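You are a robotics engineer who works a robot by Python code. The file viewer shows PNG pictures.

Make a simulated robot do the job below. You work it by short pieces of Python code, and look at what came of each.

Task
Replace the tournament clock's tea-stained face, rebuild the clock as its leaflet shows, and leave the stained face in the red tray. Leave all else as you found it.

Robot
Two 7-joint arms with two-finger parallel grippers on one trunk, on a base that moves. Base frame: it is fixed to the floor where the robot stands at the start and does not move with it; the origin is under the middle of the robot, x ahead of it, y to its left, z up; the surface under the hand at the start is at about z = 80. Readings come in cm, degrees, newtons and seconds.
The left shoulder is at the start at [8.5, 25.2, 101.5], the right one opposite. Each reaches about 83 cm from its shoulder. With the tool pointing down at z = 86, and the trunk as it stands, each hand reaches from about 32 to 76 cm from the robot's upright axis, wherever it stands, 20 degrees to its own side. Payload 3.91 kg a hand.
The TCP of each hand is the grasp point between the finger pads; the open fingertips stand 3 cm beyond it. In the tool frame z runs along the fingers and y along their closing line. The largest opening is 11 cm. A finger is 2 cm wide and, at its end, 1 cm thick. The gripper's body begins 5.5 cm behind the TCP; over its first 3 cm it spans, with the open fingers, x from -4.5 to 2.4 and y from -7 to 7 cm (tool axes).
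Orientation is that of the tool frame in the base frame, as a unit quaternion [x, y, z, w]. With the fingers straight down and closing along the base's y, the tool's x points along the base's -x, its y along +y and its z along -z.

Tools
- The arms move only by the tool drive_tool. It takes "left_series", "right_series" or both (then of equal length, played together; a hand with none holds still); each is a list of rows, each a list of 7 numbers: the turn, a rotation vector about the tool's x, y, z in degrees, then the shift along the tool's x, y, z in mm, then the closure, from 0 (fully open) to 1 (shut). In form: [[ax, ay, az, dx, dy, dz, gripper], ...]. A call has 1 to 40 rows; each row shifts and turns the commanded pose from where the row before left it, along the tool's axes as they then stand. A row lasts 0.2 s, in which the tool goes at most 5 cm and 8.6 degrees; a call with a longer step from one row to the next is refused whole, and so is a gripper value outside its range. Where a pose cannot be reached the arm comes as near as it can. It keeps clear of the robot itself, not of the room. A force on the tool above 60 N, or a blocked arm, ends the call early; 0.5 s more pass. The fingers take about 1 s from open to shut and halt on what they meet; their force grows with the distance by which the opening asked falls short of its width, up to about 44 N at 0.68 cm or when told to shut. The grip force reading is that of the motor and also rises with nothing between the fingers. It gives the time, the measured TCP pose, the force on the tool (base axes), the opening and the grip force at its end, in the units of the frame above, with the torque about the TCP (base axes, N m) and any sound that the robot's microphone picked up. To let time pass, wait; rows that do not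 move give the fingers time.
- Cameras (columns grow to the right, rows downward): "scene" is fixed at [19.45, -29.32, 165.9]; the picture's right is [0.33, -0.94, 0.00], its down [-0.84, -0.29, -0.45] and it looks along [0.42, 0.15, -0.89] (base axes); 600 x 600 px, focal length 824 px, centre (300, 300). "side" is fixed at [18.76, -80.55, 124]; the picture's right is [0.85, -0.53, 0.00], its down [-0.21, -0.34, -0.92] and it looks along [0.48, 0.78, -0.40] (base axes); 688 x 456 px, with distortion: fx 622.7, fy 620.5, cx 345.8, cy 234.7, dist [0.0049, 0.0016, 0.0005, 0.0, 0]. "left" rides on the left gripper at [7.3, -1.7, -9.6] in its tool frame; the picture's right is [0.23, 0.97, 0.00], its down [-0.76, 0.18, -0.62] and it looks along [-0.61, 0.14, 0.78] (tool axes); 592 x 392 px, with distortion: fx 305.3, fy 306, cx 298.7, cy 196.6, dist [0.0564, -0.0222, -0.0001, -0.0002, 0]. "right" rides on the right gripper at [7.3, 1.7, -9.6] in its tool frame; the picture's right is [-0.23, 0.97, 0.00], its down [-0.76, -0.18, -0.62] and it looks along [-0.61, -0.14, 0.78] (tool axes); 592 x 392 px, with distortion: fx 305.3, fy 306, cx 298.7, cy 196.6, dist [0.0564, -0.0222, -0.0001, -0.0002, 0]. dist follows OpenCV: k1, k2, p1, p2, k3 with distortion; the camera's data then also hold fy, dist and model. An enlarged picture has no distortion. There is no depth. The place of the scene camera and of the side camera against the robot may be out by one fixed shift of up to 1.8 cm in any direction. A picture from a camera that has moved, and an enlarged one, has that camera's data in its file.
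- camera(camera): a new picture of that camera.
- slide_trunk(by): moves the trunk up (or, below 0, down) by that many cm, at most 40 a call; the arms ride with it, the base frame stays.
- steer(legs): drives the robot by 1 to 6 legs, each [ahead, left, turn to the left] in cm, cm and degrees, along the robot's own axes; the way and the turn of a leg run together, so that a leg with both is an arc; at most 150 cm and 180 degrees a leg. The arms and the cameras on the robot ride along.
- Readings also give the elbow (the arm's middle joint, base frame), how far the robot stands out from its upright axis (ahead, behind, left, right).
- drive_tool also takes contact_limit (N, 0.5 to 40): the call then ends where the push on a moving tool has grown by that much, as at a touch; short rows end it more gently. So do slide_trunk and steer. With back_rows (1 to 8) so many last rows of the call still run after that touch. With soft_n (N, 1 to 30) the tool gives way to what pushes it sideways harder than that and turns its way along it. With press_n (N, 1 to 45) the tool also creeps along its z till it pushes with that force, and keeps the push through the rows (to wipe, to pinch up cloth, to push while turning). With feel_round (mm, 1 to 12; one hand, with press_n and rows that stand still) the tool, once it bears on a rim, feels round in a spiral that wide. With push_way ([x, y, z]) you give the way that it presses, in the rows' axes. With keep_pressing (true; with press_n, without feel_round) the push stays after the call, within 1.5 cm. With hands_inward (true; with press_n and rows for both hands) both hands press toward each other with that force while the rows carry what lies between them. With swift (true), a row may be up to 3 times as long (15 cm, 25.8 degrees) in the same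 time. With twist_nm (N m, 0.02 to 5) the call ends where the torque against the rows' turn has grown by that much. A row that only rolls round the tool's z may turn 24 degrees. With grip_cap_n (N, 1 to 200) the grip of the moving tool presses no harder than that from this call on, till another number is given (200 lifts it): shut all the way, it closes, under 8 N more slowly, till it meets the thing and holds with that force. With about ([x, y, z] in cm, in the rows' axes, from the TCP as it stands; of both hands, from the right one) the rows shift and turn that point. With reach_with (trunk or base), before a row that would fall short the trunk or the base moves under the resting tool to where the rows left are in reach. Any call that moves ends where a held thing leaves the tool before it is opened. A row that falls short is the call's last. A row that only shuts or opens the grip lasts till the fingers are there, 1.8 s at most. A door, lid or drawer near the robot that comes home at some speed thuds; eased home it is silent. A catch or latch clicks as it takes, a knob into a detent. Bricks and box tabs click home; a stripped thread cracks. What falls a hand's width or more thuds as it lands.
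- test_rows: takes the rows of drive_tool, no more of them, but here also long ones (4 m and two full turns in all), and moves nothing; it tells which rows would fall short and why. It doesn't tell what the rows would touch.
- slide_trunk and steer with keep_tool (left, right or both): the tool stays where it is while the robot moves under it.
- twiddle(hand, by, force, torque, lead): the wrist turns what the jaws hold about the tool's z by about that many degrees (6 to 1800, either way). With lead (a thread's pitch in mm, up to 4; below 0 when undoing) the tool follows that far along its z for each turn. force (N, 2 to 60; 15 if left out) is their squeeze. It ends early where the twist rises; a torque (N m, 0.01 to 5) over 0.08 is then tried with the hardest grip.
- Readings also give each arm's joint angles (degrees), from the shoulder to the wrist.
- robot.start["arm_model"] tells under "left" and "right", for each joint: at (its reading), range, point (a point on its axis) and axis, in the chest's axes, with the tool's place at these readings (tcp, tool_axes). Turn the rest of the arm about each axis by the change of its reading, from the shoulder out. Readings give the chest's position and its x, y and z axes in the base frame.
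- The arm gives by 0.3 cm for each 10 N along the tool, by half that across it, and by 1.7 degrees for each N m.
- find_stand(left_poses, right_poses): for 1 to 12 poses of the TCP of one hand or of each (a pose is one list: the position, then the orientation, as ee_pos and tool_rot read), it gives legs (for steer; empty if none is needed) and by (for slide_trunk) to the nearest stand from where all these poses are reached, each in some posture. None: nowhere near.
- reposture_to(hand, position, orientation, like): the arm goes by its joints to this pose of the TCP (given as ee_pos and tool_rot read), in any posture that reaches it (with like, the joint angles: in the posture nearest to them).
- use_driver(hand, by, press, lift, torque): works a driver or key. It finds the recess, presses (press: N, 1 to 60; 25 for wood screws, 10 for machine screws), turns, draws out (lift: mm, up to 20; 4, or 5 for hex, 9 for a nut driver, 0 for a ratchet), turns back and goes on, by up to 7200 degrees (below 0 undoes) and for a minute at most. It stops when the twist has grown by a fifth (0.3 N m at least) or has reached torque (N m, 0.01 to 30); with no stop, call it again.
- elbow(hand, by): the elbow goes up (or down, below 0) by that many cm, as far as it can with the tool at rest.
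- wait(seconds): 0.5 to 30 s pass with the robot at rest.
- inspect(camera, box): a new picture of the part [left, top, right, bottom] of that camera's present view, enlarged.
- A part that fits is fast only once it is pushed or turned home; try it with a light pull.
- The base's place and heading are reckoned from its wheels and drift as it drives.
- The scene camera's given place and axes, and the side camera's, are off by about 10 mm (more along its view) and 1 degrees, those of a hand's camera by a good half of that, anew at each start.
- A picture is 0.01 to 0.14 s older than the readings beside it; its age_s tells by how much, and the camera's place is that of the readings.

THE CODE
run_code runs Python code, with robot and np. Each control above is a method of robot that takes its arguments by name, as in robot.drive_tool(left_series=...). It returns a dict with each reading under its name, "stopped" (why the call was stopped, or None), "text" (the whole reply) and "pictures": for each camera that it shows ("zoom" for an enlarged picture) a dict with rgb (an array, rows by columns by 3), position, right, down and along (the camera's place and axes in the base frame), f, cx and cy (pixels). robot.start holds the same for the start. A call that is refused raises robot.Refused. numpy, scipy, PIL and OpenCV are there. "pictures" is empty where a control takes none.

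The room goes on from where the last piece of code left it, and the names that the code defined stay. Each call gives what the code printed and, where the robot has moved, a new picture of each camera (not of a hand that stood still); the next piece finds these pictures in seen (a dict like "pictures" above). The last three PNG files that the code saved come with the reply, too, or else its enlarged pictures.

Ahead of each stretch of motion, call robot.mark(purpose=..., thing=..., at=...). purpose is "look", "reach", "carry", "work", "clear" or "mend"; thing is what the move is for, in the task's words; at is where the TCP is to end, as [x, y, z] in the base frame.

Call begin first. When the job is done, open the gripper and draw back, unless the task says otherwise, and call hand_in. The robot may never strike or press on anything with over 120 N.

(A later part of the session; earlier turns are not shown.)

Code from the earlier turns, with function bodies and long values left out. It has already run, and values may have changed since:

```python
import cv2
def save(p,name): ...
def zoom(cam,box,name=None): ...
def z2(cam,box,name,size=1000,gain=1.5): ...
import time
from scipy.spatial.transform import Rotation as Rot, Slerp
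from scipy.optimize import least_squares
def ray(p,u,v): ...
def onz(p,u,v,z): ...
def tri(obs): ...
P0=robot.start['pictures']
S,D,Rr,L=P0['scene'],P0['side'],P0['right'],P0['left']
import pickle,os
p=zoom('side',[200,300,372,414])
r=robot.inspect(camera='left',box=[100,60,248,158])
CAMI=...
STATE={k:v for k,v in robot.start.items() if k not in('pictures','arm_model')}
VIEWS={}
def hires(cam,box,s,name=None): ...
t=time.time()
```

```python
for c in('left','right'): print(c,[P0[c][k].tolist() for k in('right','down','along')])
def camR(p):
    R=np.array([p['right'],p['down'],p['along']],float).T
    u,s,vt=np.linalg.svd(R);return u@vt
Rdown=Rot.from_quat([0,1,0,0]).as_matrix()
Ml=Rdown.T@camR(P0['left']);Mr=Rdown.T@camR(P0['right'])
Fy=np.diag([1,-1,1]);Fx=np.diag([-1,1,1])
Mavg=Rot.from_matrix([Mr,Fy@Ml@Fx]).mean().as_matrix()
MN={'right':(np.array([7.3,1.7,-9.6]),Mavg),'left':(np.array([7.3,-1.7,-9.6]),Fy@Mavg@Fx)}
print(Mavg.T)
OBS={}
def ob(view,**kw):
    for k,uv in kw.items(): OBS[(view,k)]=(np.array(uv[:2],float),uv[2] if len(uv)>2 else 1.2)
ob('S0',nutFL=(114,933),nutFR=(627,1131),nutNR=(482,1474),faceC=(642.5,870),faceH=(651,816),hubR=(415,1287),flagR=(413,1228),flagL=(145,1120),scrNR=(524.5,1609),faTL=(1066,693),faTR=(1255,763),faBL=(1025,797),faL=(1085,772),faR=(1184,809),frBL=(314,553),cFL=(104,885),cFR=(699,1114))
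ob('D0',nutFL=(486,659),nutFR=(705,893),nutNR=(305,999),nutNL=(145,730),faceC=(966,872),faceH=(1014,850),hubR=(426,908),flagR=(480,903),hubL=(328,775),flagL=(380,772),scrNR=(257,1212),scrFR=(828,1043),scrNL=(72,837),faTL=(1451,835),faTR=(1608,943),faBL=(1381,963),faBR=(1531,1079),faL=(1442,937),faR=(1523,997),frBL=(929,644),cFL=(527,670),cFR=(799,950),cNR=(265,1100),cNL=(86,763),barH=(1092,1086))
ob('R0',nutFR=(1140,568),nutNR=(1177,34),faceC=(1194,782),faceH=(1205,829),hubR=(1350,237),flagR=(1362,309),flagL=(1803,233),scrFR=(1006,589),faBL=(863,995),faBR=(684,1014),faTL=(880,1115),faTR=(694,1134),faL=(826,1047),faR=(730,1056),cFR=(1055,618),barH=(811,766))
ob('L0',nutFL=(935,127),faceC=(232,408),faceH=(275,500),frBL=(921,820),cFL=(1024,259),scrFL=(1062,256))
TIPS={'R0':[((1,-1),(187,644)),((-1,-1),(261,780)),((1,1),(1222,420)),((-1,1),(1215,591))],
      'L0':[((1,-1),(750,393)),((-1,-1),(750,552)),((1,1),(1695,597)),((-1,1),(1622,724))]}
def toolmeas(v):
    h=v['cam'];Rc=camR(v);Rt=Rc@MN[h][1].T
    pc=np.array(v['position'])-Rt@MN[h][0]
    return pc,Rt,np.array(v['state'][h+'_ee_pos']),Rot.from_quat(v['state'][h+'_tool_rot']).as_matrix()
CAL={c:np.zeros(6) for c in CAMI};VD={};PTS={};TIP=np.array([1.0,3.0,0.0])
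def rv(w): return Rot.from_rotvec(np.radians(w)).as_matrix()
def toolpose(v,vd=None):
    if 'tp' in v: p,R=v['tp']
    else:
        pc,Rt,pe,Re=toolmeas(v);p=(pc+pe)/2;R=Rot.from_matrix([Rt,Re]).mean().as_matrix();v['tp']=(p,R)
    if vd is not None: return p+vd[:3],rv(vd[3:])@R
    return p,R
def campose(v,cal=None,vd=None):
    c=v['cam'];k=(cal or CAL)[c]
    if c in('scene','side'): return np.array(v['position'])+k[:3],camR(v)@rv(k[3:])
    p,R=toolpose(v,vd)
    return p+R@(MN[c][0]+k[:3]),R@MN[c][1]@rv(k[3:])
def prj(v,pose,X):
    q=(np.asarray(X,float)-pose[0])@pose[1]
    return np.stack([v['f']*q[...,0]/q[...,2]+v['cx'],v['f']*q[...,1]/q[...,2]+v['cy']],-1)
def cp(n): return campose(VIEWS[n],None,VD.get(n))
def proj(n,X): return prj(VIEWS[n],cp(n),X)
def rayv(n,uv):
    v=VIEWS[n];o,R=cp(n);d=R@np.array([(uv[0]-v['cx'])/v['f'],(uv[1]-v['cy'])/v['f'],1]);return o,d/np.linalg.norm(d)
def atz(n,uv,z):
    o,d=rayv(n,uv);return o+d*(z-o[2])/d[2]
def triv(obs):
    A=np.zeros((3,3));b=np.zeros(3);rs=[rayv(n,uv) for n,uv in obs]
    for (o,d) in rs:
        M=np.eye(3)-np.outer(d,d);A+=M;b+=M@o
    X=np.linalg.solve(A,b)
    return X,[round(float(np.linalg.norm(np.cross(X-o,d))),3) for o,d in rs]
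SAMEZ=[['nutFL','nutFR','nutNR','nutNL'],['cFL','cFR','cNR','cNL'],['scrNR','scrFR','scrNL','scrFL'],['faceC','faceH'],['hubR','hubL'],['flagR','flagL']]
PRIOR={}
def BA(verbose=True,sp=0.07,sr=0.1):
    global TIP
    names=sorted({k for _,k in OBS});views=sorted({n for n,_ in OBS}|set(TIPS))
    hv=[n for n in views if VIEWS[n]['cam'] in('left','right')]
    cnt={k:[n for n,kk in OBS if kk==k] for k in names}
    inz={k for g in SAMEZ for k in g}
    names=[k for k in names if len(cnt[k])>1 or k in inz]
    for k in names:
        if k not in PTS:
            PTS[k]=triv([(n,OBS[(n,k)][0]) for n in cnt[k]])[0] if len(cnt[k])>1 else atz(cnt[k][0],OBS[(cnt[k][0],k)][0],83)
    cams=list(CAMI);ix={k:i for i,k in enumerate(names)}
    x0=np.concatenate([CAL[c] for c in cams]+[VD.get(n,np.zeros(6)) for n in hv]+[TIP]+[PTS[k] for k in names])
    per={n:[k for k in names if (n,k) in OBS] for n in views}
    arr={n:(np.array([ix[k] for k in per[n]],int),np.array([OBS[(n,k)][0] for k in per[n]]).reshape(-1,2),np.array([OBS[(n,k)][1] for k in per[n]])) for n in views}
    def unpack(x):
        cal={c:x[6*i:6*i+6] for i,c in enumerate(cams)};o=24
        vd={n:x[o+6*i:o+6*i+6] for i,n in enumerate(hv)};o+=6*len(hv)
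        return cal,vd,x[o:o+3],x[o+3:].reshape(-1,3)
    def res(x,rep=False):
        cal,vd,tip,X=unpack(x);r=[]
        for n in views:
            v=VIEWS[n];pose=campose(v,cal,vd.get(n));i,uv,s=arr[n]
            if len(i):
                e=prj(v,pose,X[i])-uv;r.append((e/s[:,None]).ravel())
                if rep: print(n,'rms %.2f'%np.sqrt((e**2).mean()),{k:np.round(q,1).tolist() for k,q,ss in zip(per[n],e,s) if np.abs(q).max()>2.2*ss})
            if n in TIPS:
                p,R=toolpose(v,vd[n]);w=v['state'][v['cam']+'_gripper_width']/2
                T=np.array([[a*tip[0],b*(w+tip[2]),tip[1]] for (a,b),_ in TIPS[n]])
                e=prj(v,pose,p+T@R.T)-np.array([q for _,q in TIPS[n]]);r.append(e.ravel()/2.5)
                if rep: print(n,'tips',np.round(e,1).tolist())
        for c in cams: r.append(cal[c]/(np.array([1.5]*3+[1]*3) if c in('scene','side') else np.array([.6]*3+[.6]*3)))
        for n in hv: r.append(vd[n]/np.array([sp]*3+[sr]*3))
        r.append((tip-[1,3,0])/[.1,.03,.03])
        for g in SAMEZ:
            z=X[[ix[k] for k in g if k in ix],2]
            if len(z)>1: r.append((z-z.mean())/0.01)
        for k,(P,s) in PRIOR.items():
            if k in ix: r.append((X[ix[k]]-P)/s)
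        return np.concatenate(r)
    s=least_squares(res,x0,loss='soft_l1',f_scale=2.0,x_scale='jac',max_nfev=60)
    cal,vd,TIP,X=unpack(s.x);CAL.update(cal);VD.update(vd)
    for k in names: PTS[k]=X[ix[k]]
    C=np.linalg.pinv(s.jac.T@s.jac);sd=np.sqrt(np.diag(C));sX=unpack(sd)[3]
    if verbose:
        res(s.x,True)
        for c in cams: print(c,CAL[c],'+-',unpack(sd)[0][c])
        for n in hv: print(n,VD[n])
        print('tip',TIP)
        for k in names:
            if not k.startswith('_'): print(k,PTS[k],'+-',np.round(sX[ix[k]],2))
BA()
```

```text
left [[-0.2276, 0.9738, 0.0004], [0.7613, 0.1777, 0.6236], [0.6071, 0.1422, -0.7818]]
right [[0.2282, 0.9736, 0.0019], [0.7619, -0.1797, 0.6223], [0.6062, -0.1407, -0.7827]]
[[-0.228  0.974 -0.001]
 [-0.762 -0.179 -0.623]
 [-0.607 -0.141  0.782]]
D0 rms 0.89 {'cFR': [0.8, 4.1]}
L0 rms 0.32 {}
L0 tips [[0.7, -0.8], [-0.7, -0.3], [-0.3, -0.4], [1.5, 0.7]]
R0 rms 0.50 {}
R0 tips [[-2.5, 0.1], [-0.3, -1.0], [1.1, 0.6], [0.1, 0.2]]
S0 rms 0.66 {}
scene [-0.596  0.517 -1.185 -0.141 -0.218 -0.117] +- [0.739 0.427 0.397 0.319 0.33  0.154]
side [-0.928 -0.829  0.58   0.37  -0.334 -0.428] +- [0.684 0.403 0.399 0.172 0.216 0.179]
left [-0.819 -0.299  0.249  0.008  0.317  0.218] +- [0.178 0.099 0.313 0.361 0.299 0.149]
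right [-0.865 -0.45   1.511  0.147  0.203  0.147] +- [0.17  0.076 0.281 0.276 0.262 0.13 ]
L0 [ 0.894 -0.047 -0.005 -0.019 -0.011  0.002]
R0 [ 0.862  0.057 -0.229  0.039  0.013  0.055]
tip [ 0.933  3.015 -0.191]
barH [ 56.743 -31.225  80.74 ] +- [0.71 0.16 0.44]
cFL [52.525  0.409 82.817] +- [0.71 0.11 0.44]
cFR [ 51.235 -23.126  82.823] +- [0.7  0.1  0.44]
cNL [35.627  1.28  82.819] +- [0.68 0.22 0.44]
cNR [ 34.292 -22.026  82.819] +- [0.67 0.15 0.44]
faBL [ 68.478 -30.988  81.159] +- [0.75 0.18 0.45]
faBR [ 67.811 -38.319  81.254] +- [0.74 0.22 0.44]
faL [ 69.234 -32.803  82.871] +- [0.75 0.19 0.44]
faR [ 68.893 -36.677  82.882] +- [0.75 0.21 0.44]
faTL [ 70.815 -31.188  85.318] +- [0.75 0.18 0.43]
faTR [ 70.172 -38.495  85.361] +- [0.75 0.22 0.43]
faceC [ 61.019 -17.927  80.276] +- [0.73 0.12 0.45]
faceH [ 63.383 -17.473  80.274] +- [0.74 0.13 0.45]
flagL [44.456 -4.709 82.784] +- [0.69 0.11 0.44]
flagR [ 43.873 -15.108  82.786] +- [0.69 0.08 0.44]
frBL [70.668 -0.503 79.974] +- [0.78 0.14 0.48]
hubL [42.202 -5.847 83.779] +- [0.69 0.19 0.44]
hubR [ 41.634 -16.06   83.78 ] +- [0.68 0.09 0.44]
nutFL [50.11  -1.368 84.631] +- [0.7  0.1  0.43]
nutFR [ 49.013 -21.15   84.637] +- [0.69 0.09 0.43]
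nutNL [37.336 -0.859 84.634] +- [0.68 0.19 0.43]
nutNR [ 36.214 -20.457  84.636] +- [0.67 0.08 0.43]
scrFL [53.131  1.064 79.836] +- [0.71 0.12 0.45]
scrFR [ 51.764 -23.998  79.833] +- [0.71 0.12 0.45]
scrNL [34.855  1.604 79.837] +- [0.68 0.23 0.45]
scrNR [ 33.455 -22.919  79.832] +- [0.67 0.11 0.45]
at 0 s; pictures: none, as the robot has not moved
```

```python
import inspect as _insp
_ls=least_squares
def least_squares(f,x0,**kw):
    return _ls(f,x0,method='lm')
for c in CAL: CAL[c]=np.zeros(6)
VD.clear();PTS.clear();TIP=np.array([1.,3,0])
OBS[('D0','cFR')]=(np.array([799,947.]),3)
BA()
```

```text
D0 rms 0.57 {}
L0 rms 0.10 {}
L0 tips [[0.3, -0.1], [-0.3, -0.0], [-0.9, -0.4], [0.9, 0.8]]
R0 rms 0.33 {}
R0 tips [[-0.9, 0.4], [1.2, -0.2], [0.3, 0.1], [-0.7, -0.4]]
S0 rms 0.39 {}
scene [-1.472  0.763 -0.439 -0.351 -0.157 -0.097] +- [0.401 0.376 0.289 0.293 0.269 0.142]
side [-1.813 -1.219  0.971  0.685 -0.645 -0.151] +- [0.227 0.322 0.24  0.143 0.162 0.164]
left [-0.497 -0.267 -0.228 -0.178 -0.087  0.134] +- [0.086 0.078 0.094 0.339 0.261 0.139]
right [-0.629 -0.479  1.033  0.316  0.433  0.257] +- [0.064 0.06  0.079 0.237 0.214 0.123]
L0 [-0.006 -0.004 -0.003  0.     0.003 -0.001]
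R0 [ 0.013  0.005  0.001  0.023  0.001 -0.006]
tip [0.97  2.998 0.006]
barH [ 55.579 -31.142  81.436] +- [0.16 0.12 0.22]
cFL [51.261  0.349 83.816] +- [0.12 0.09 0.21]
cFR [ 49.933 -23.131  83.818] +- [0.13 0.08 0.21]
cNL [34.383  1.321 83.817] +- [0.1  0.2  0.21]
cNR [ 33.046 -22.27   83.817] +- [0.1  0.14 0.21]
faBL [ 67.263 -30.925  81.869] +- [0.21 0.12 0.23]
faBR [ 66.641 -38.233  81.889] +- [0.21 0.15 0.23]
faL [ 68.037 -32.741  83.555] +- [0.21 0.13 0.22]
faR [ 67.713 -36.612  83.535] +- [0.21 0.14 0.22]
faTL [ 69.625 -31.132  86.   ] +- [0.21 0.12 0.22]
faTR [ 69.014 -38.435  85.986] +- [0.22 0.14 0.22]
faceC [ 59.741 -17.911  81.146] +- [0.16 0.1  0.23]
faceH [ 62.09  -17.467  81.146] +- [0.18 0.1  0.23]
flagL [43.24  -4.746 83.729] +- [0.1  0.1  0.21]
flagR [ 42.651 -15.122  83.728] +- [0.1  0.08 0.21]
frBL [69.22  -0.633 81.004] +- [0.22 0.12 0.26]
hubL [41.007 -5.729 84.665] +- [0.11 0.17 0.21]
hubR [ 40.444 -16.048  84.665] +- [0.1  0.08 0.21]
nutFL [48.897 -1.384 85.515] +- [0.11 0.08 0.2 ]
nutFR [ 47.792 -21.138  85.515] +- [0.12 0.07 0.2 ]
nutNL [36.151 -0.632 85.515] +- [0.1  0.17 0.2 ]
nutNR [ 35.045 -20.436  85.515] +- [0.09 0.07 0.2 ]
scrFL [51.968  0.964 80.599] +- [0.13 0.1  0.21]
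scrFR [ 50.585 -23.891  80.599] +- [0.14 0.09 0.21]
scrNL [33.694  2.133 80.599] +- [0.11 0.22 0.21]
scrNR [ 32.305 -22.825  80.6  ] +- [0.1  0.1  0.21]
at 0 s; pictures: none, as the robot has not moved
```

```python
def rawview(p,cam,name):
    W,H,f,cx,cy=CAMI[cam];im=p['rgb']
    if 'dist' in p:
        K=np.array([[p['f'],0,p['cx']-.5],[0,p.get('fy',p['f']),p['cy']-.5],[0,0,1.]]);K2=np.array([[f,0,cx-.5],[0,f,cy-.5],[0,0,1.]])
        im=cv2.undistort(im,K,np.array(p['dist'],float),None,K2)
    VIEWS[name]=dict(rgb=im,f=f,cx=cx,cy=cy,position=p['position'],right=p['right'],down=p['down'],along=p['along'],cam=cam,state=dict(STATE))
for c,n in dict(scene='s0',side='d0',left='l0',right='r0').items(): rawview(P0[c],c,n)
def ortho(n,xr,yr,z,ppc=20,grid=5,gain=1.3):
    xs=xr[1]-(np.arange(int((xr[1]-xr[0])*ppc))+.5)/ppc;ys=yr[1]-(np.arange(int((yr[1]-yr[0])*ppc))+.5)/ppc
    X,Y=np.meshgrid(xs,ys,indexing='ij');Pw=np.stack([X,Y,np.full_like(X,z)],-1)
    uv=proj(n,Pw)-.5
    o,R=cp(n);uv[((Pw-o)@R[:,2])<1]=-1e4
    im=cv2.remap(VIEWS[n]['rgb'],uv[...,0].astype(np.float32),uv[...,1].astype(np.float32),cv2.INTER_CUBIC)
    im=np.clip(im*float(gain),0,255).astype(np.uint8)
    if grid:
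        for x in np.arange(np.ceil(xr[0]/grid)*grid,xr[1],grid):
            r=int((xr[1]-x)*ppc);im[r:r+1,::3]=(0,255,0);cv2.putText(im,'%g'%round(x,2),(2,r-2),0,.4,(255,255,0),1)
        for y in np.arange(np.ceil(yr[0]/grid)*grid,yr[1],grid):
            c=int((yr[1]-y)*ppc);im[::3,c:c+1]=(0,255,0);cv2.putText(im,'%g'%round(y,2),(c+2,12),0,.4,(255,255,0),1)
    return im
save(ortho('d0',(20,100),(-60,50),80,10),'a.png')
save(ortho('l0',(20,100),(-40,60),80,10),'b.png')
save(ortho('r0',(20,100),(-100,0),80,10),'c.png')
```

```text
at 0 s; pictures: a.png, b.png, c.png
```

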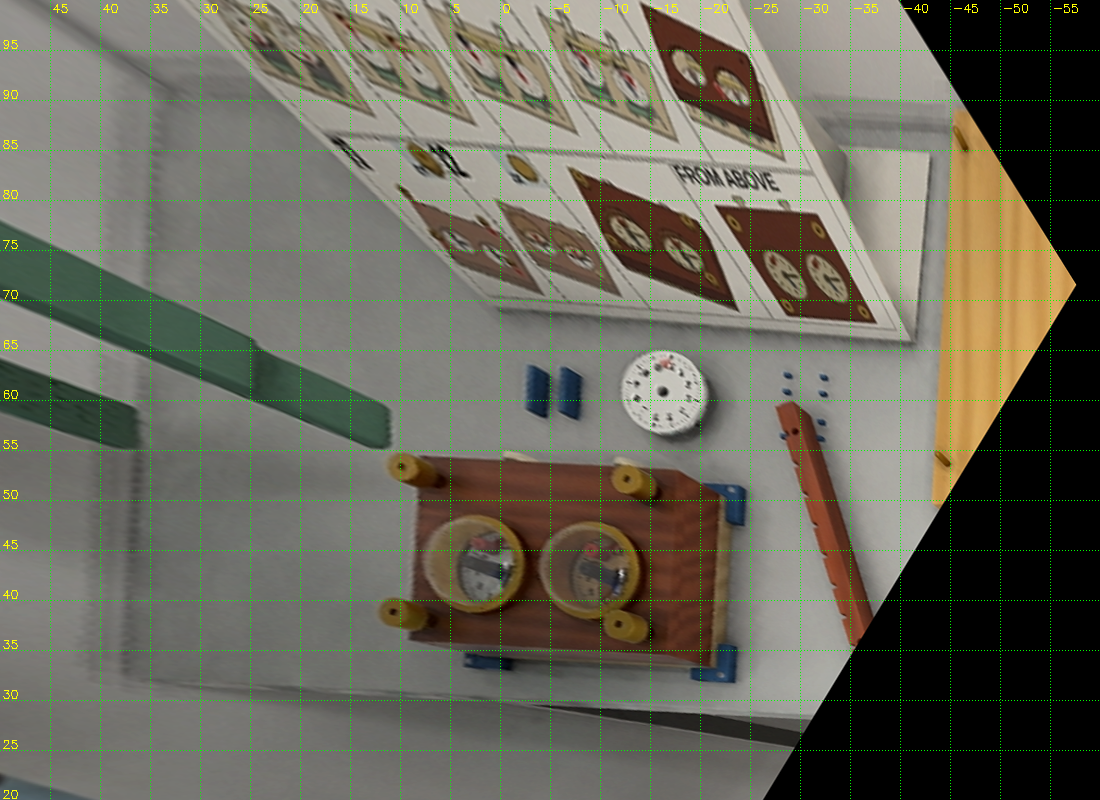

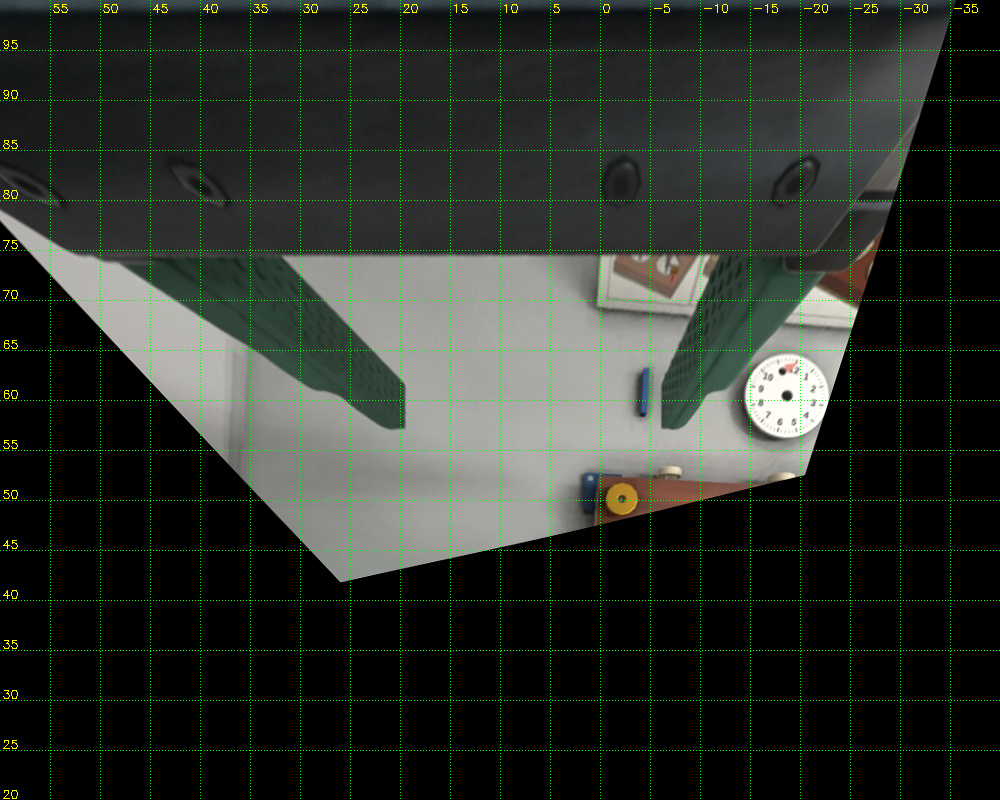

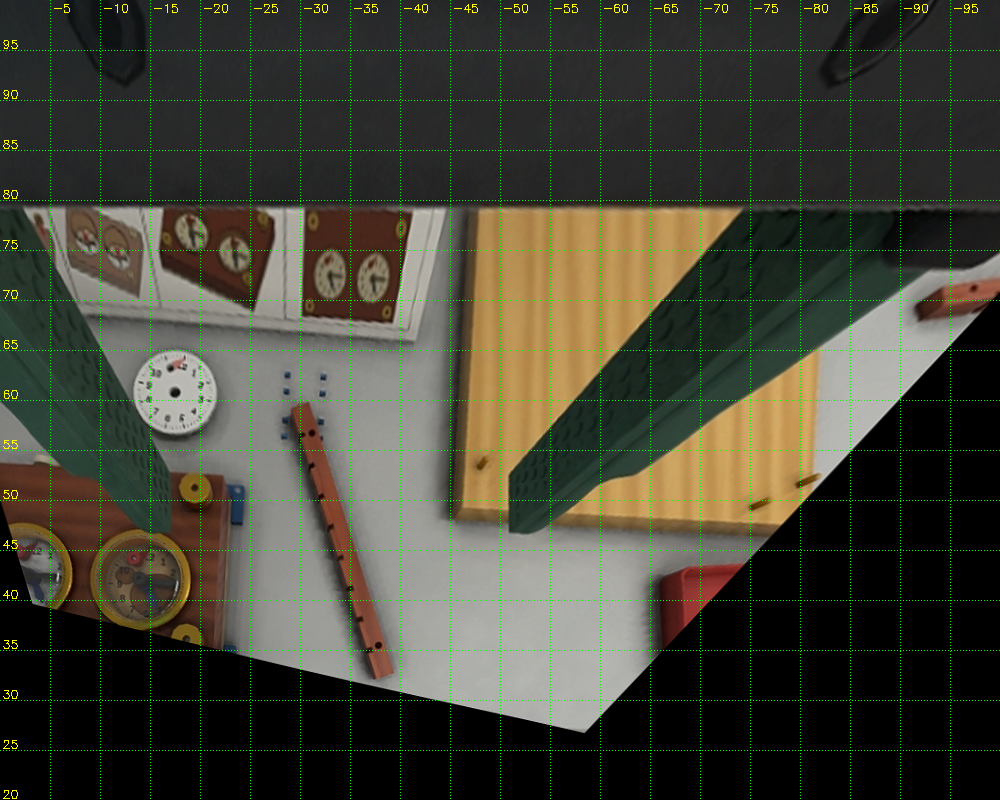

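```python
z2('side',[0,20,400,300],'a.png',size=1200,gain=1.4)
z2('side',[0,200,260,456],'b.png',size=1000,gain=1.4)
z2('left',[440,60,592,300],'c.png',size=900,gain=1.4)
AM=robot.start['arm_model']
def fk(h,q,st=None):
    st=st or STATE;m=AM[h];R=np.eye(3);t=np.zeros(3);pts=[]
    for i in range(7):
        a=np.array(m['axis'][i]);a=a/np.linalg.norm(a);p=np.array(m['point'][i])
        pts.append(R@p+t)
        Ri=Rot.from_rotvec(a*np.radians(q[i]-m['at'][i])).as_matrix()
        t=R@(p-Ri@p)+t;R=R@Ri
    C=np.array(st['chest axes']).T;c=np.array(st['chest position'])
    return c+C@(R@np.array(m['tcp'])+t),C@R@np.array(m['tool_axes']).T,np.array([c+C@p for p in pts])
print(fk('left',AM['left']['at']))
def Rz(yaw): return Rot.from_euler('z',yaw,degrees=True).as_matrix()@Rdown
def ikfam(h,P,R,n=60,seed=0):
    rng=np.random.default_rng(seed);rg=np.array(AM[h]['range']);out=[]
    for k in range(n):
        q0=np.clip(np.array(AM[h]['at'])+rng.normal(size=7)*[35,35,45,20,50,20,70],rg[:,0]+1,rg[:,1]-1)
        def f(q):
            p,Rr_,_=fk(h,q);return np.r_[p-P,20*Rot.from_matrix(Rr_@R.T).as_rotvec()]
        s=_ls(f,q0,bounds=(rg[:,0],rg[:,1]),max_nfev=40)
        if s.cost<1e-3: out.append((fk(h,s.x)[2][3],s.x))
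    return sorted(out,key=lambda e:e[0][2])
for P,yaw in [((68,13,85),0),((62,26,85),90)]:
    o=ikfam('left',np.array(P),Rz(yaw),30);print(P)
    for e,q in o[::3]+o[-1:]: print('  ',np.round(e,1),np.round(q))
```

```text
(array([ 50.322,   4.06 , 100.059]), array([[-1.   , -0.   ,  0.002],
       [-0.   ,  1.   ,  0.   ],
       [-0.002,  0.   , -1.   ]]), array([[  8.45 ,  18.14 , 101.565],
       [  8.45 ,  25.14 , 101.565],
       [ 17.874,  27.86 , 103.414],
       [ 40.484,  31.42 , 108.694],
       [ 45.539,  23.26 , 112.372],
       [ 50.289,   4.05 , 119.056],
       [ 50.305,   4.05 , 113.558]]))
(68, 13, 85)
   [41.2 25.1 94.7] [ 109.    3.  -40.   48. -138.  112. -152.]
   [ 41.5  28.9 104.4] [ 131.   11.  -98.   48.  -81.   88. -144.]
   [ 41.3  28.3 106.6] [ 135.   10. -111.   48.  -70.   83. -145.]
(62, 26, 85)
   [37.  40.4 93.2] [ 105.   31.  -50.   78. -115.  113.  -55.]
   [ 36.3  42.7 107.4] [ 139.   37. -109.   78.  -77.   82.  -52.]
   [ 36.1  40.8 112. ] [ 149.   32. -127.   78.  -64.   73.  -55.]
at 0 s; pictures: a.png, b.png, c.png
```

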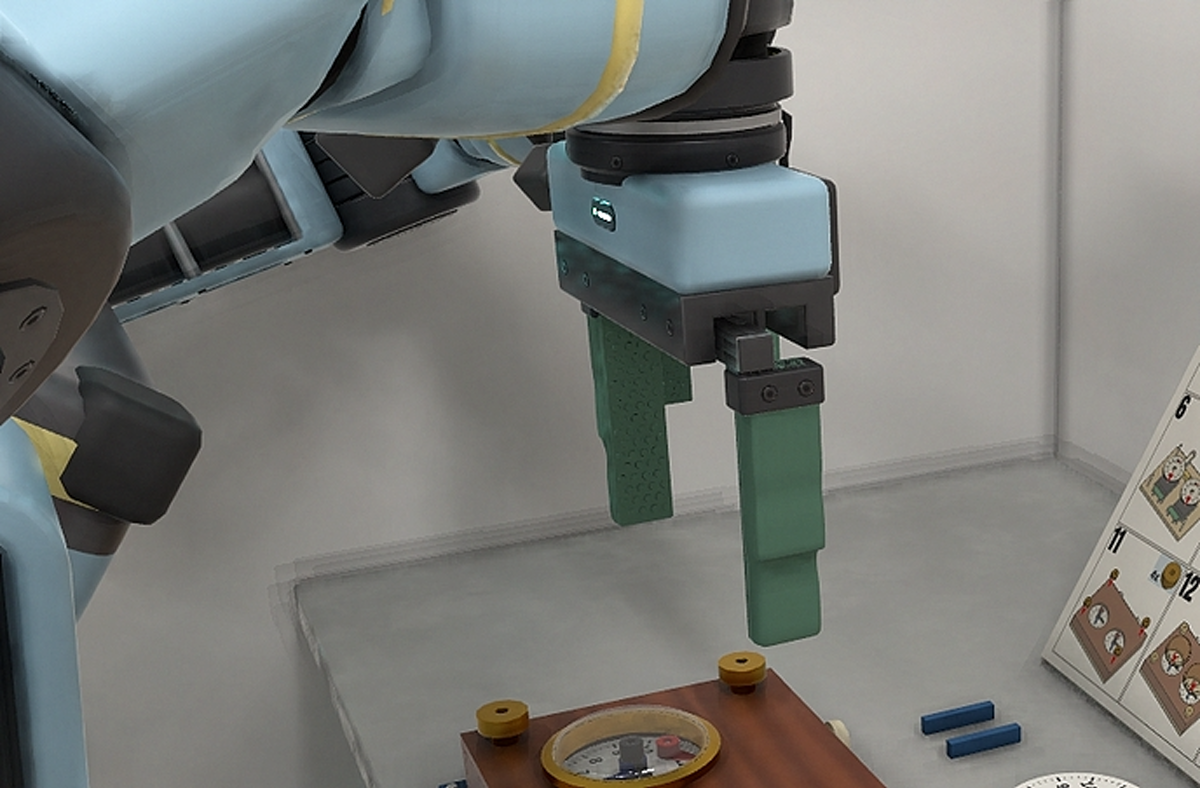

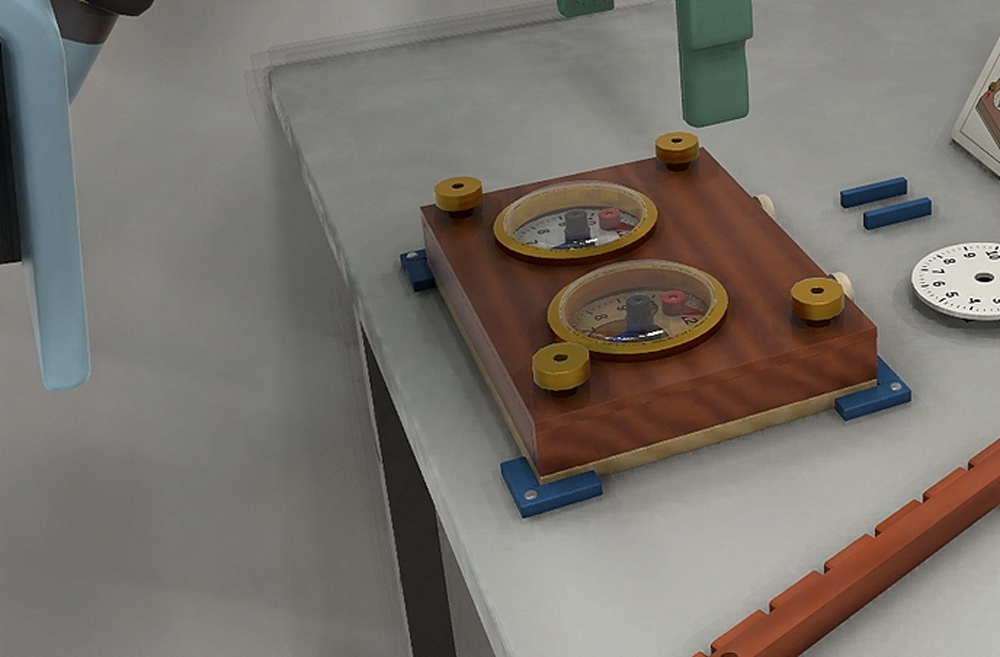

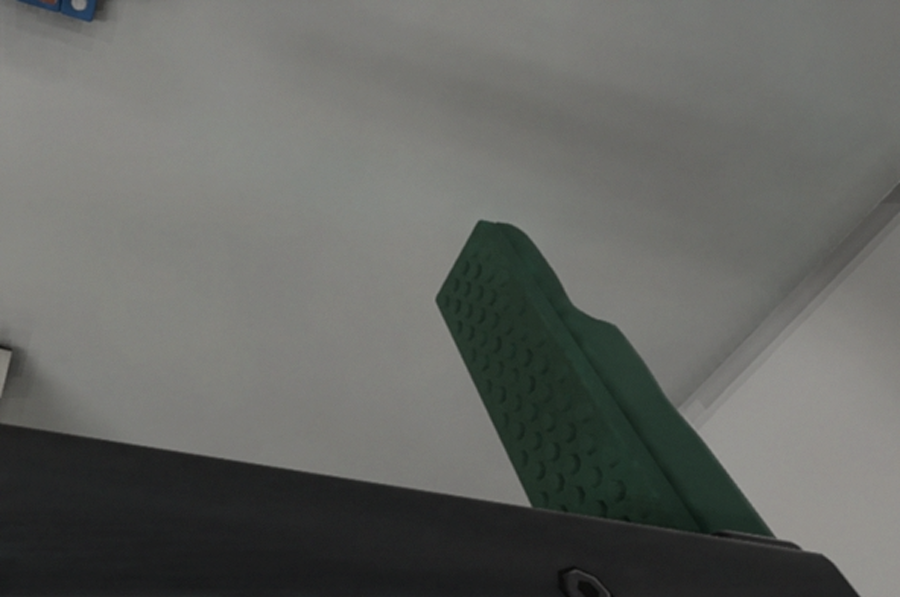

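```python
def circ(c,r,z=None,n=90):
    a=np.linspace(0,2*np.pi,n,endpoint=False)
    return np.stack([c[0]+r*np.cos(a),c[1]+r*np.sin(a),np.full(n,c[2] if z is None else z)],-1)
def crop(n,X,half,size=500,draw=(),gain=1.5,uv=None):
    u,v=proj(n,X) if uv is None else uv;k=size/(2*half)
    M=np.array([[k,0,size/2-k*u+.5*k-.5],[0,k,size/2-k*v+.5*k-.5]])
    im=cv2.warpAffine(VIEWS[n]['rgb'],M,(size,size),flags=cv2.INTER_CUBIC)
    im=np.clip(im*float(gain),0,255).astype(np.uint8)
    cols=[(0,255,0),(0,255,255),(255,0,255),(255,255,255),(255,128,0)]
    for i,d in enumerate(draw):
        for q in np.atleast_2d(proj(n,d)):
            x,y=(q-[u,v])*k+size/2-.5
            if abs(x)<5000 and abs(y)<5000: cv2.circle(im,(int(round(x*8)),int(round(y*8))),8,cols[i%5],-1,cv2.LINE_AA,3)
    cv2.putText(im,'%s c=(%.1f,%.1f) k=%.2f'%(n,u,v,k),(4,14),0,.45,(255,255,0),1)
    return im
def sheet(ims,nc,name):
    while len(ims)%nc: ims=ims+[np.zeros_like(ims[0])]
    save(np.vstack([np.hstack(ims[i:i+nc]) for i in range(0,len(ims),nc)]),name)
N=PTS['nutNR'];F=PTS['nutFR'];Hb=PTS['hubR'];Fl=PTS['flagR'];Fc=PTS['faceC']
sheet([crop('D0',N-[0,0,.7],70,draw=[circ(N,1.2,n=40),circ(N,1.2,84.5,n=40),circ(N,.6,83.82,n=30)]),
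       crop('D0',F-[0,0,.7],70,draw=[circ(F,1.2,n=40),circ(F,1.2,84.5,n=40),circ(F,.6,83.82,n=30)]),
       crop('L0',PTS['nutFL'],110,draw=[circ(PTS['nutFL'],1.2,n=40),circ(PTS['nutFL'],.3,n=20)]),
       crop('D0',Hb,160,draw=[circ(Hb,4.3,83.82),circ(Hb,4.3,84.2)]),
       crop('D0',Hb+[.7,0,-.7],65,draw=[circ(Hb,.55,n=30),circ(Hb,.55,83.8,n=30),circ(Fl,.55,n=30),circ(Fl,.55,82.9,n=30)]),
       crop('D0',Fc,130,draw=[circ(Fc,4.),circ(Fc,4.,80.85),circ(Fc,.5,n=30)])],3,'a.png')
```

```text
at 0 s; pictures: a.png
```

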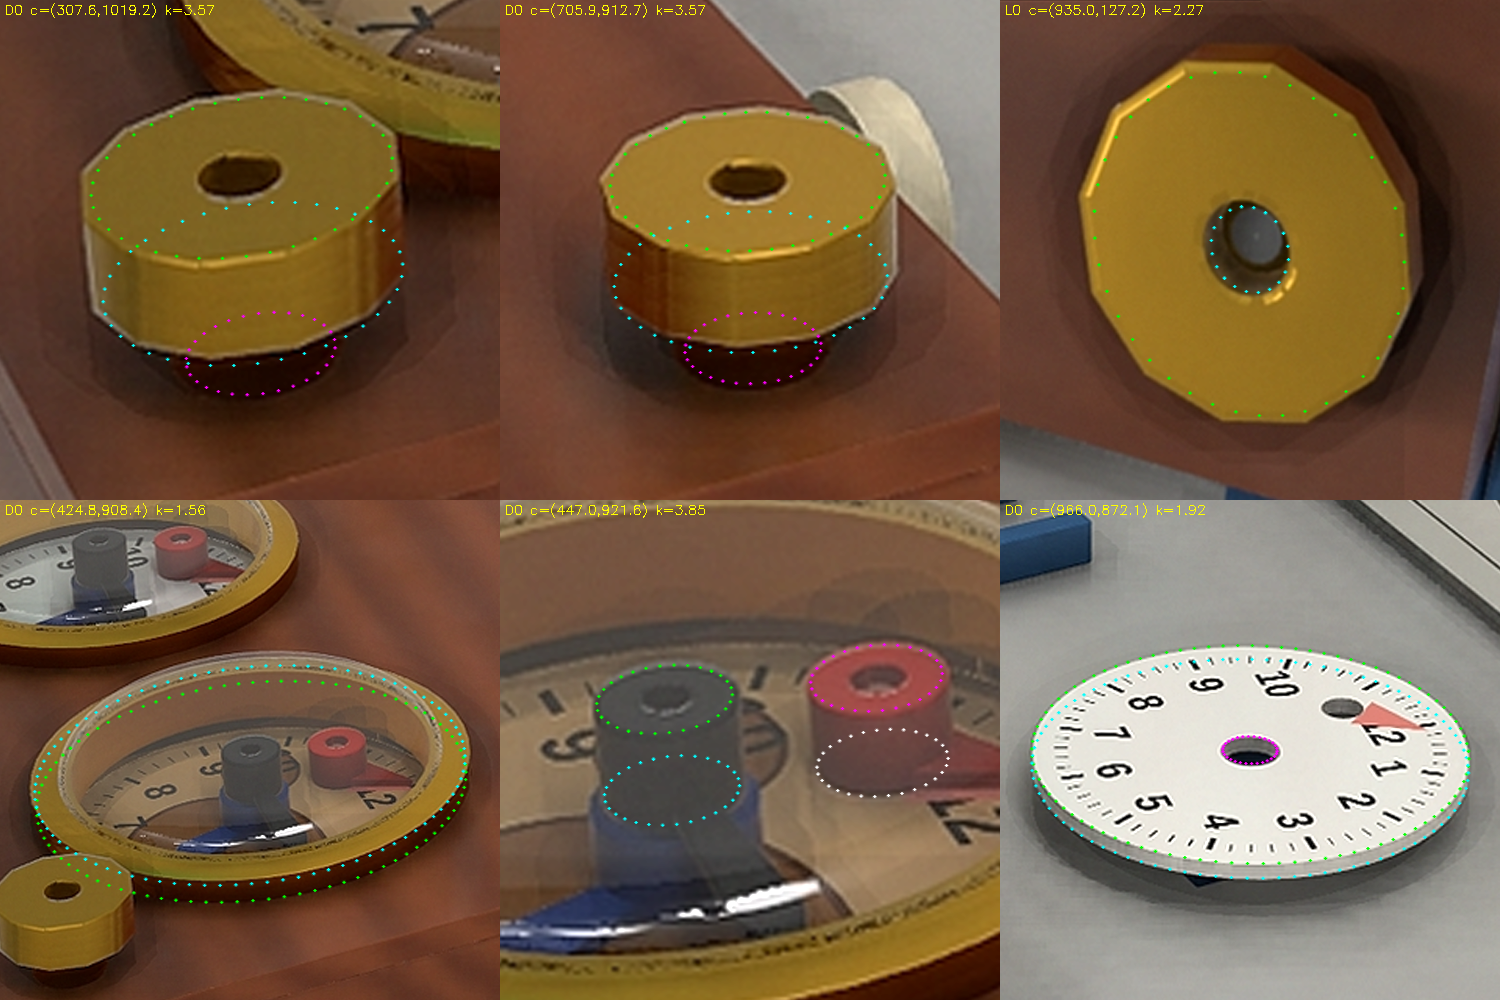

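```python
from scipy.ndimage import map_coordinates,gaussian_filter
CMD={'left':[np.array([50.34,4.08,100.0]),Rdown.copy(),0.0],'right':[np.array([35.89,-31.47,106.85]),Rdown.copy(),0.0]}
def clo(w): return float(np.clip(1-w/11.,0,1))
def blend(pts,rad):
    pts=[np.array(p,float) for p in pts];out=[pts[0]]
    for i in range(1,len(pts)-1):
        a,b,c=pts[i-1:i+2];la,lc=np.linalg.norm(b-a),np.linalg.norm(c-b)
        r=rad[i-1] if hasattr(rad,'__len__') else rad
        r1=min(r,la*(0.5 if i>1 else .9));r2=min(r,lc*(0.5 if i<len(pts)-2 else .9))
        p0=b+(a-b)/max(la,1e-9)*r1;p1=b+(c-b)/max(lc,1e-9)*r2
        for t in np.linspace(0,1,15): out.append((1-t)**2*p0+2*t*(1-t)*b+t*t*p1)
    out.append(pts[-1]);return np.array(out)
def ease(t): return t*t*(3-2*t)
def plan(h,pts,R=None,w=None,v=3.5,n=None,rad=2.5,rwin=(0,1),gwin=(0,1),start=None,rotmax=7.5):
    """poses along a blended path; w = opening in cm"""
    p0,R0,g0=start or CMD[h];R1=R0 if R is None else R;g1=g0 if w is None else clo(w)
    C=blend([p0]+list(pts),rad);s=np.r_[0,np.cumsum(np.linalg.norm(np.diff(C,axis=0),axis=1))]
    dr=Rot.from_matrix(R1@R0.T).as_rotvec();ang=np.degrees(np.linalg.norm(dr))
    def mk(n):
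        u=ease(np.arange(1,n+1)/n);out=[]
        for k,uu in enumerate(u):
            p=np.array([np.interp(uu*s[-1],s,C[:,j]) for j in range(3)])
            fr=np.clip((uu-rwin[0])/(rwin[1]-rwin[0]),0,1);fg=np.clip((uu-gwin[0])/(gwin[1]-gwin[0]),0,1)
            out.append((p,Rot.from_rotvec(dr*fr).as_matrix()@R0,g0+(g1-g0)*fg))
        return out
    if n is None: n=int(max(2,np.ceil(1.5*s[-1]/v),np.ceil(1.5*ang/(rwin[1]-rwin[0])/rotmax)))
    return mk(n)
def torows(h,poses,start=None):
    p,R,_=start or CMD[h];rows=[]
    for q,Q,g in poses:
        rows.append([float(x) for x in np.r_[np.degrees(Rot.from_matrix(R.T@Q).as_rotvec()),R.T@(q-p)*10,g]]);p,R=q,Q
    return rows
def pad(poses,n): return list(poses)+[poses[-1]]*(n-len(poses))
LOG=[]
def yawof(R): return float(np.degrees(np.arctan2(-R[1,0],-R[0,0])))
def meas(h): return np.array(STATE[h+'_ee_pos'],float),Rot.from_quat(STATE[h+'_tool_rot']).as_matrix()
def upd(r,hands):
    STATE.update({k:v for k,v in r.items() if k not in('pictures',)})
    global LAST;LAST=r
    print('t',r.get('time'),'stopped:',r.get('stopped'))
    known=('time','left_','right_','trunk travel','robot x','stands out','chest ')
    for ln in r['text'].split('\n'):
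        if not ln.startswith(known): print('  |',ln)
    for h in hands:
        p,R=meas(h);c=CMD[h]
        print(' ',h,'pos',p,'d',np.round(p-c[0],2),'yaw %.1f'%yawof(R),'drot',np.round(np.degrees(Rot.from_matrix(R@c[1].T).as_rotvec()),2),'F',r[h+'_ft_force'],'T',r[h+'_torque'],'w',r[h+'_gripper_width'],'gf',r[h+'_grip_force'],'elbow',r[h+'_elbow'],'q',r[h+'_joint angles'])
        LOG.append((r.get('time'),h,c[0].copy(),p,R,c[1].copy()))
    print('  out',r.get('stands out'),'chest',r.get('chest position'),'base',r.get('robot x, y, heading'))
def series(left,right):
    kw={};n=max(len(x) for x in(left,right) if x)
    if left: kw['left_series']=torows('left',pad(left,n))
    if right: kw['right_series']=torows('right',pad(right,n))
    return kw
def test(left=None,right=None):
    r=robot.test_rows(**series(left,right));print(r['text']);return r
def go(left=None,right=None,**opt):
    r=robot.drive_tool(**series(left,right),**opt);hands=[]
    for h,ps in(('left',left),('right',right)):
        if ps: CMD[h]=[ps[-1][0].copy(),ps[-1][1].copy(),ps[-1][2]];hands.append(h)
    upd(r,hands);return r
def mark(purpose,thing,at): robot.mark(purpose=purpose,thing=thing,at=[round(float(x),2) for x in at])
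def grad_img(n):
    v=VIEWS[n]
    if 'sm' not in v: v['sm']=np.stack([gaussian_filter(v['rgb'][...,c].astype(np.float32),0.8) for c in range(3)],-1)
    return v['sm']
def edges(n,P,T,rng=6,col=None,thr=2.0):
    """nearest strong edge along the picture normal of curve points P (tangents T); col = signed colour weights"""
    uv=proj(n,P);t=proj(n,P+1e-3*T)-uv;t/=np.linalg.norm(t,axis=1)[:,None];nn=np.stack([t[:,1],-t[:,0]],1)
    s=np.arange(-rng,rng+.01,.25);Q=uv[:,None]+s[None,:,None]*nn[:,None]-.5;im=grad_img(n)
    I=np.stack([map_coordinates(im[...,c],[Q[...,1],Q[...,0]],order=1,mode='nearest') for c in range(3)],-1)
    G=np.gradient(I,.25,axis=1);g=np.linalg.norm(G,axis=2) if col is None else np.abs(G@np.array(col,float))
    g=gaussian_filter(g,(0,1.5));i=(g*np.exp(-.5*(s/(rng*.9))**2)).argmax(1);ok=(g[np.arange(len(i)),i]>thr)&(i>1)&(i<len(s)-2)
    H,W=im.shape[:2];ok&=(uv[:,0]>rng)&(uv[:,0]<W-rng)&(uv[:,1]>rng)&(uv[:,1]<H-rng)
    return uv+s[i][:,None]*nn,nn,ok
def fitm(views,model,x0,sig,rngs=(8,4,2.5),col=None,verbose=True,thr=2.0):
    x=np.array(x0,float);x0=x.copy();sig=np.array(sig,float)
    for rng in rngs:
        E=[edges(n,*model(x,n),rng,col,thr) for n in views]
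        def f(x):
            return np.concatenate([(((proj(n,model(x,n)[0])-e)*nn).sum(1))[ok] for n,(e,nn,ok) in zip(views,E)])
        w=np.ones(len(f(x)))
        for it in range(4):
            x=_ls(lambda x:np.r_[f(x)*w,(x-x0)/sig*2],x,method='lm').x;r=f(x);sc=max(.4,1.5*np.median(np.abs(r)));w=1/np.sqrt(1+(r/sc)**2)
    if verbose: print(' fit',views,np.round(x,3),'n',len(r),'med %.2f'%np.median(np.abs(r)))
    return x
def nutmodel(x,n=None):
    a=np.radians(x[3]+15+30*np.arange(13));V=np.stack([x[0]+x[4]*np.cos(a),x[1]+x[4]*np.sin(a),np.full(13,x[2])],1)
    t=np.array([.15,.32,.5,.68,.85])[None,:,None]
    return (V[:-1,None]*(1-t)+V[1:,None]*t).reshape(-1,3),np.repeat(np.diff(V,axis=0),5,0)
def fitnut(views,P,sz=1e-3,sxy=1,r=1.3):
    best=None
    for a in(-10,0,10):
        x=fitm(views,nutmodel,[*P,a,r],[sxy,sxy,sz,100,.1],verbose=False)
        c=0
        for n in views:
            e,nn,ok=edges(n,*nutmodel(x),3);c+=np.minimum(np.abs(((proj(n,nutmodel(x)[0])-e)*nn).sum(1)),1.5).mean()
        if best is None or c<best[0]: best=(c,x)
    x=best[1];x[3]=(x[3]+15)%30-15;print(' nut',views,np.round(x,3),'c %.2f'%best[0]);return x
for n,k in [('S0','nutNR'),('R0','nutNR'),('S0','nutFR'),('R0','nutFR'),('S0','nutFL'),('L0','nutFL'),('D0','nutNL'),('D0','nutNR')]:
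    print(k,end='');fitnut([n],PTS[k])
pl=plan('left',[[48.9,-1.38,91.5]],w=4.2,n=9);pr=plan('right',[[35.05,-20.44,97],[35.05,-20.44,91.5]],w=4.2,n=9,rad=5)
test(pl,pr);
```

```text
nutNR nut ['S0'] [ 35.031 -20.424  85.515  11.596   1.303] c 0.15
nutNR nut ['R0'] [ 35.045 -20.42   85.515  11.548   1.298] c 0.64
nutFR nut ['S0'] [ 47.788 -21.144  85.515  11.795   1.303] c 0.08
nutFR nut ['R0'] [ 47.812 -21.138  85.515  12.129   1.302] c 0.18
nutFL nut ['S0'] [48.889 -1.395 85.515 12.116  1.303] c 0.11
nutFL nut ['L0'] [48.894 -1.409 85.515 11.593  1.298] c 0.10
nutNL nut ['D0'] [36.105 -0.676 85.515 12.298  1.286] c 0.27
nutNR nut ['D0'] [ 35.041 -20.396  85.515  12.172   1.305] c 0.29
every row is in reach
at 0 s; pictures: scene, side
```

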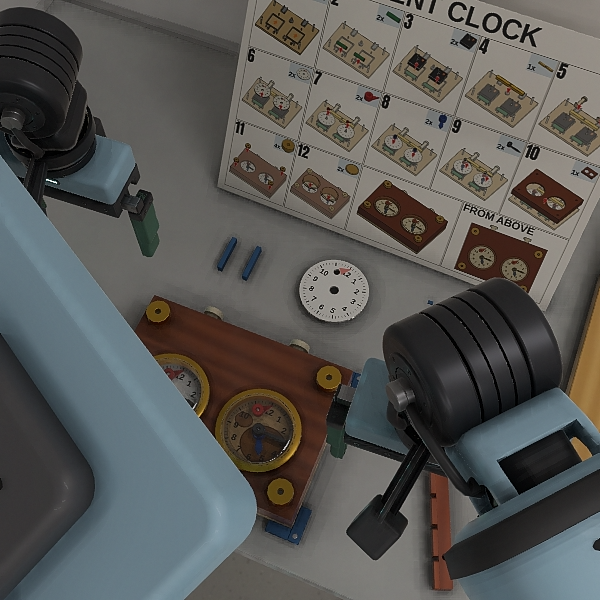

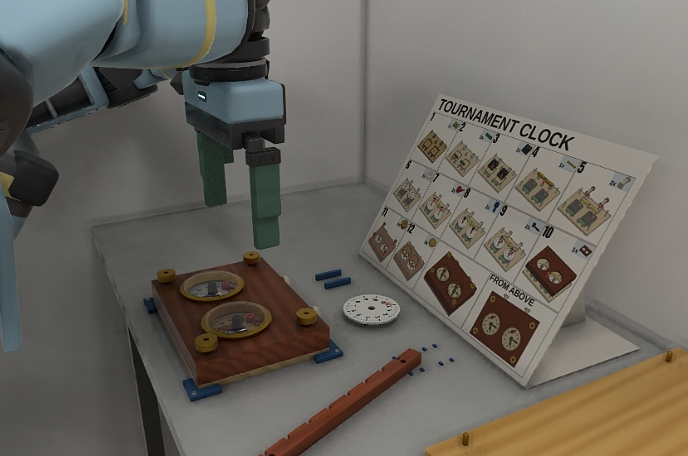

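```python
pl=plan('left',[[48.89,-1.39,91.5]],R=Rz(-18.2),w=4.2,n=11);pr=plan('right',[[35.04,-20.42,97],[35.04,-20.42,91.5]],R=Rz(-48.2),w=4.2,n=11,rad=5)
r=test(pl,pr)
if 'every row' in r['text']:
    mark('reach','brass nuts of the clock',[35.04,-20.42,91.5]);r=go(pl,pr)
    for h in('left','right'):
        p=r['pictures'][h];Rt=camR(p)@MN[h][1].T;print(h,p['position']-Rt@MN[h][0]-CMD[h][0],np.degrees(Rot.from_matrix(Rt@CMD[h][1].T).as_rotvec()))
```

```text
every row is in reach
t 2.9 stopped: None
  | left joints allow a turn about the tool's z of: [50.0, -310.0]
  | right joints allow a turn about the tool's z of: [240.0, -120.0]
  left pos [48.93 -1.37 91.49] d [ 0.04  0.02 -0.01] yaw -18.3 drot [ 0.1  -0.13 -0.1 ] F [-1.2, 0.5, -0.4] T [-0.02, 0.03, 0.0] w 4.21 gf 0.0 elbow [41.49, 28.44, 106.48] q [133.8, 10.5, -85.2, 90.9, -81.4, 96.3, -117.1]
  right pos [ 35.14 -20.4   91.5 ] d [0.1  0.02 0.  ] yaw -48.4 drot [ 0.2   0.16 -0.21] F [-0.1, -0.1, 0.0] T [-0.02, 0.0, -0.03] w 4.19 gf 0.1 elbow [23.37, -46.39, 122.45] q [4.2, 136.9, 44.8, 138.1, -59.4, 64.3, -60.6]
  out [53.7, 31.9, 34.2, 54.2] chest [6.88, -0.0, 102.48] base [0.06, -0.07, 0.1]
Traceback (most recent call last):
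  File "code18", line 7, in <module>
    p=r['pictures'][h];Rt=camR(p)@MN[h][1].T;print(h,p['position']-Rt@MN[h][0]-CMD[h][0],np.degrees(Rot.from_matrix(Rt@CMD[h][1].T).as_rotvec()))
      ~~~~~~~~~~~~~^^^
KeyError: 'left'
at 3 s; pictures: scene, right, left, side
```

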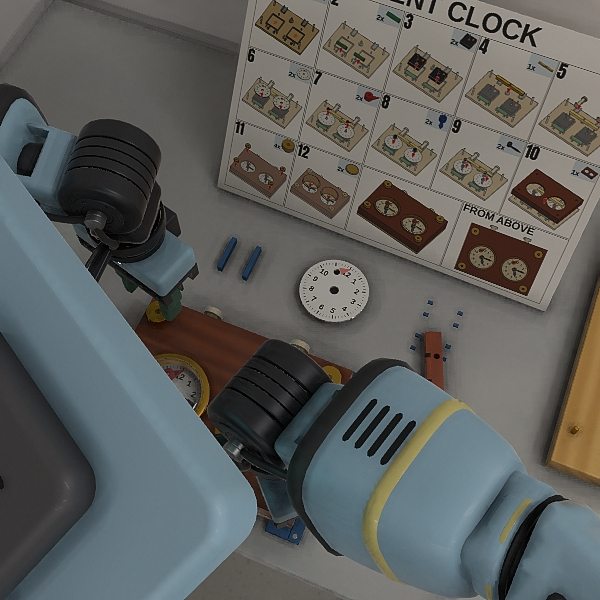

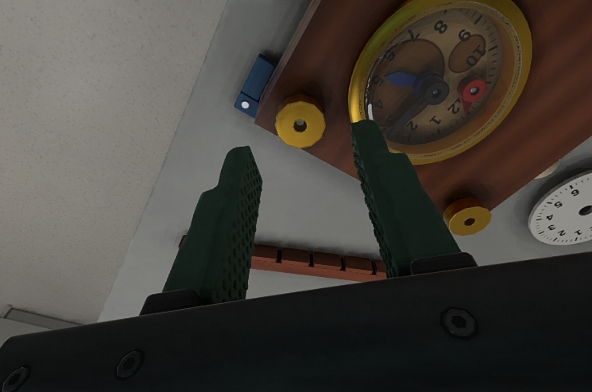

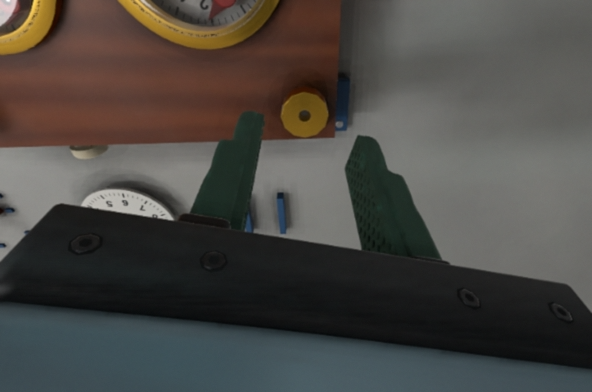

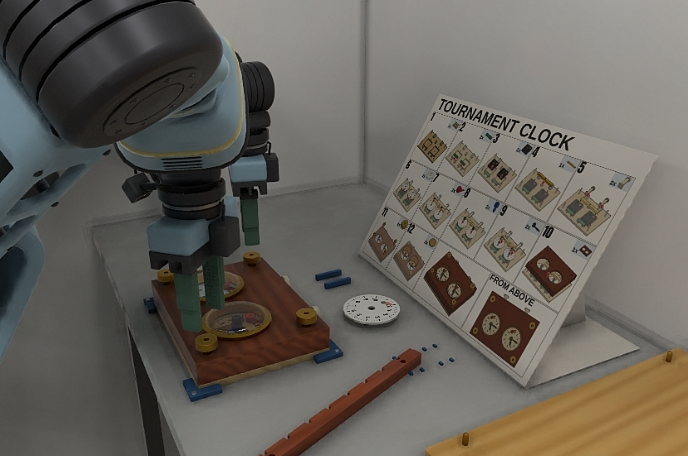

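```python
def snap(cam,box,s,name):
    v=hires(cam,box,s,name)
    if cam in CMD:
        v['cmd']=(CMD[cam][0].copy(),CMD[cam][1].copy());pc,Rt,pe,Re=toolmeas(v)
        print(name,'cam-cmd',pc-v['cmd'][0],np.degrees(Rot.from_matrix(Rt@v['cmd'][1].T).as_rotvec()),'ee-cmd',pe-v['cmd'][0])
    return v
snap('right',[200,0,592,260],4,'R1');snap('left',[60,0,420,250],4,'L1')
def overlay(n,keys=None,name='a.png',gain=1.4):
    im=np.clip(VIEWS[n]['rgb']*float(gain),0,255).astype(np.uint8)
    for k in keys or PTS:
        if k.startswith('_'): continue
        o,R=cp(n)
        if (PTS[k]-o)@R[:,2]<1: continue
        u,v=proj(n,PTS[k])
        if 0<u<im.shape[1] and 0<v<im.shape[0]:
            cv2.drawMarker(im,(int(u),int(v)),(0,255,0),cv2.MARKER_CROSS,9,1);cv2.putText(im,k,(int(u)+6,int(v)-6),0,.45,(0,255,255),1)
    save(im,name)
overlay('R1',name='a.png');overlay('L1',name='b.png')
```

```text
R1 cam-cmd [ 0.111 -0.023  0.024] [ 0.007  0.241 -0.151] ee-cmd [0.1  0.02 0.  ]
L1 cam-cmd [ 0.18  -0.003 -0.152] [ 0.134 -0.151 -0.08 ] ee-cmd [ 0.04  0.02 -0.01]
at 3 s; pictures: a.png, b.png
```

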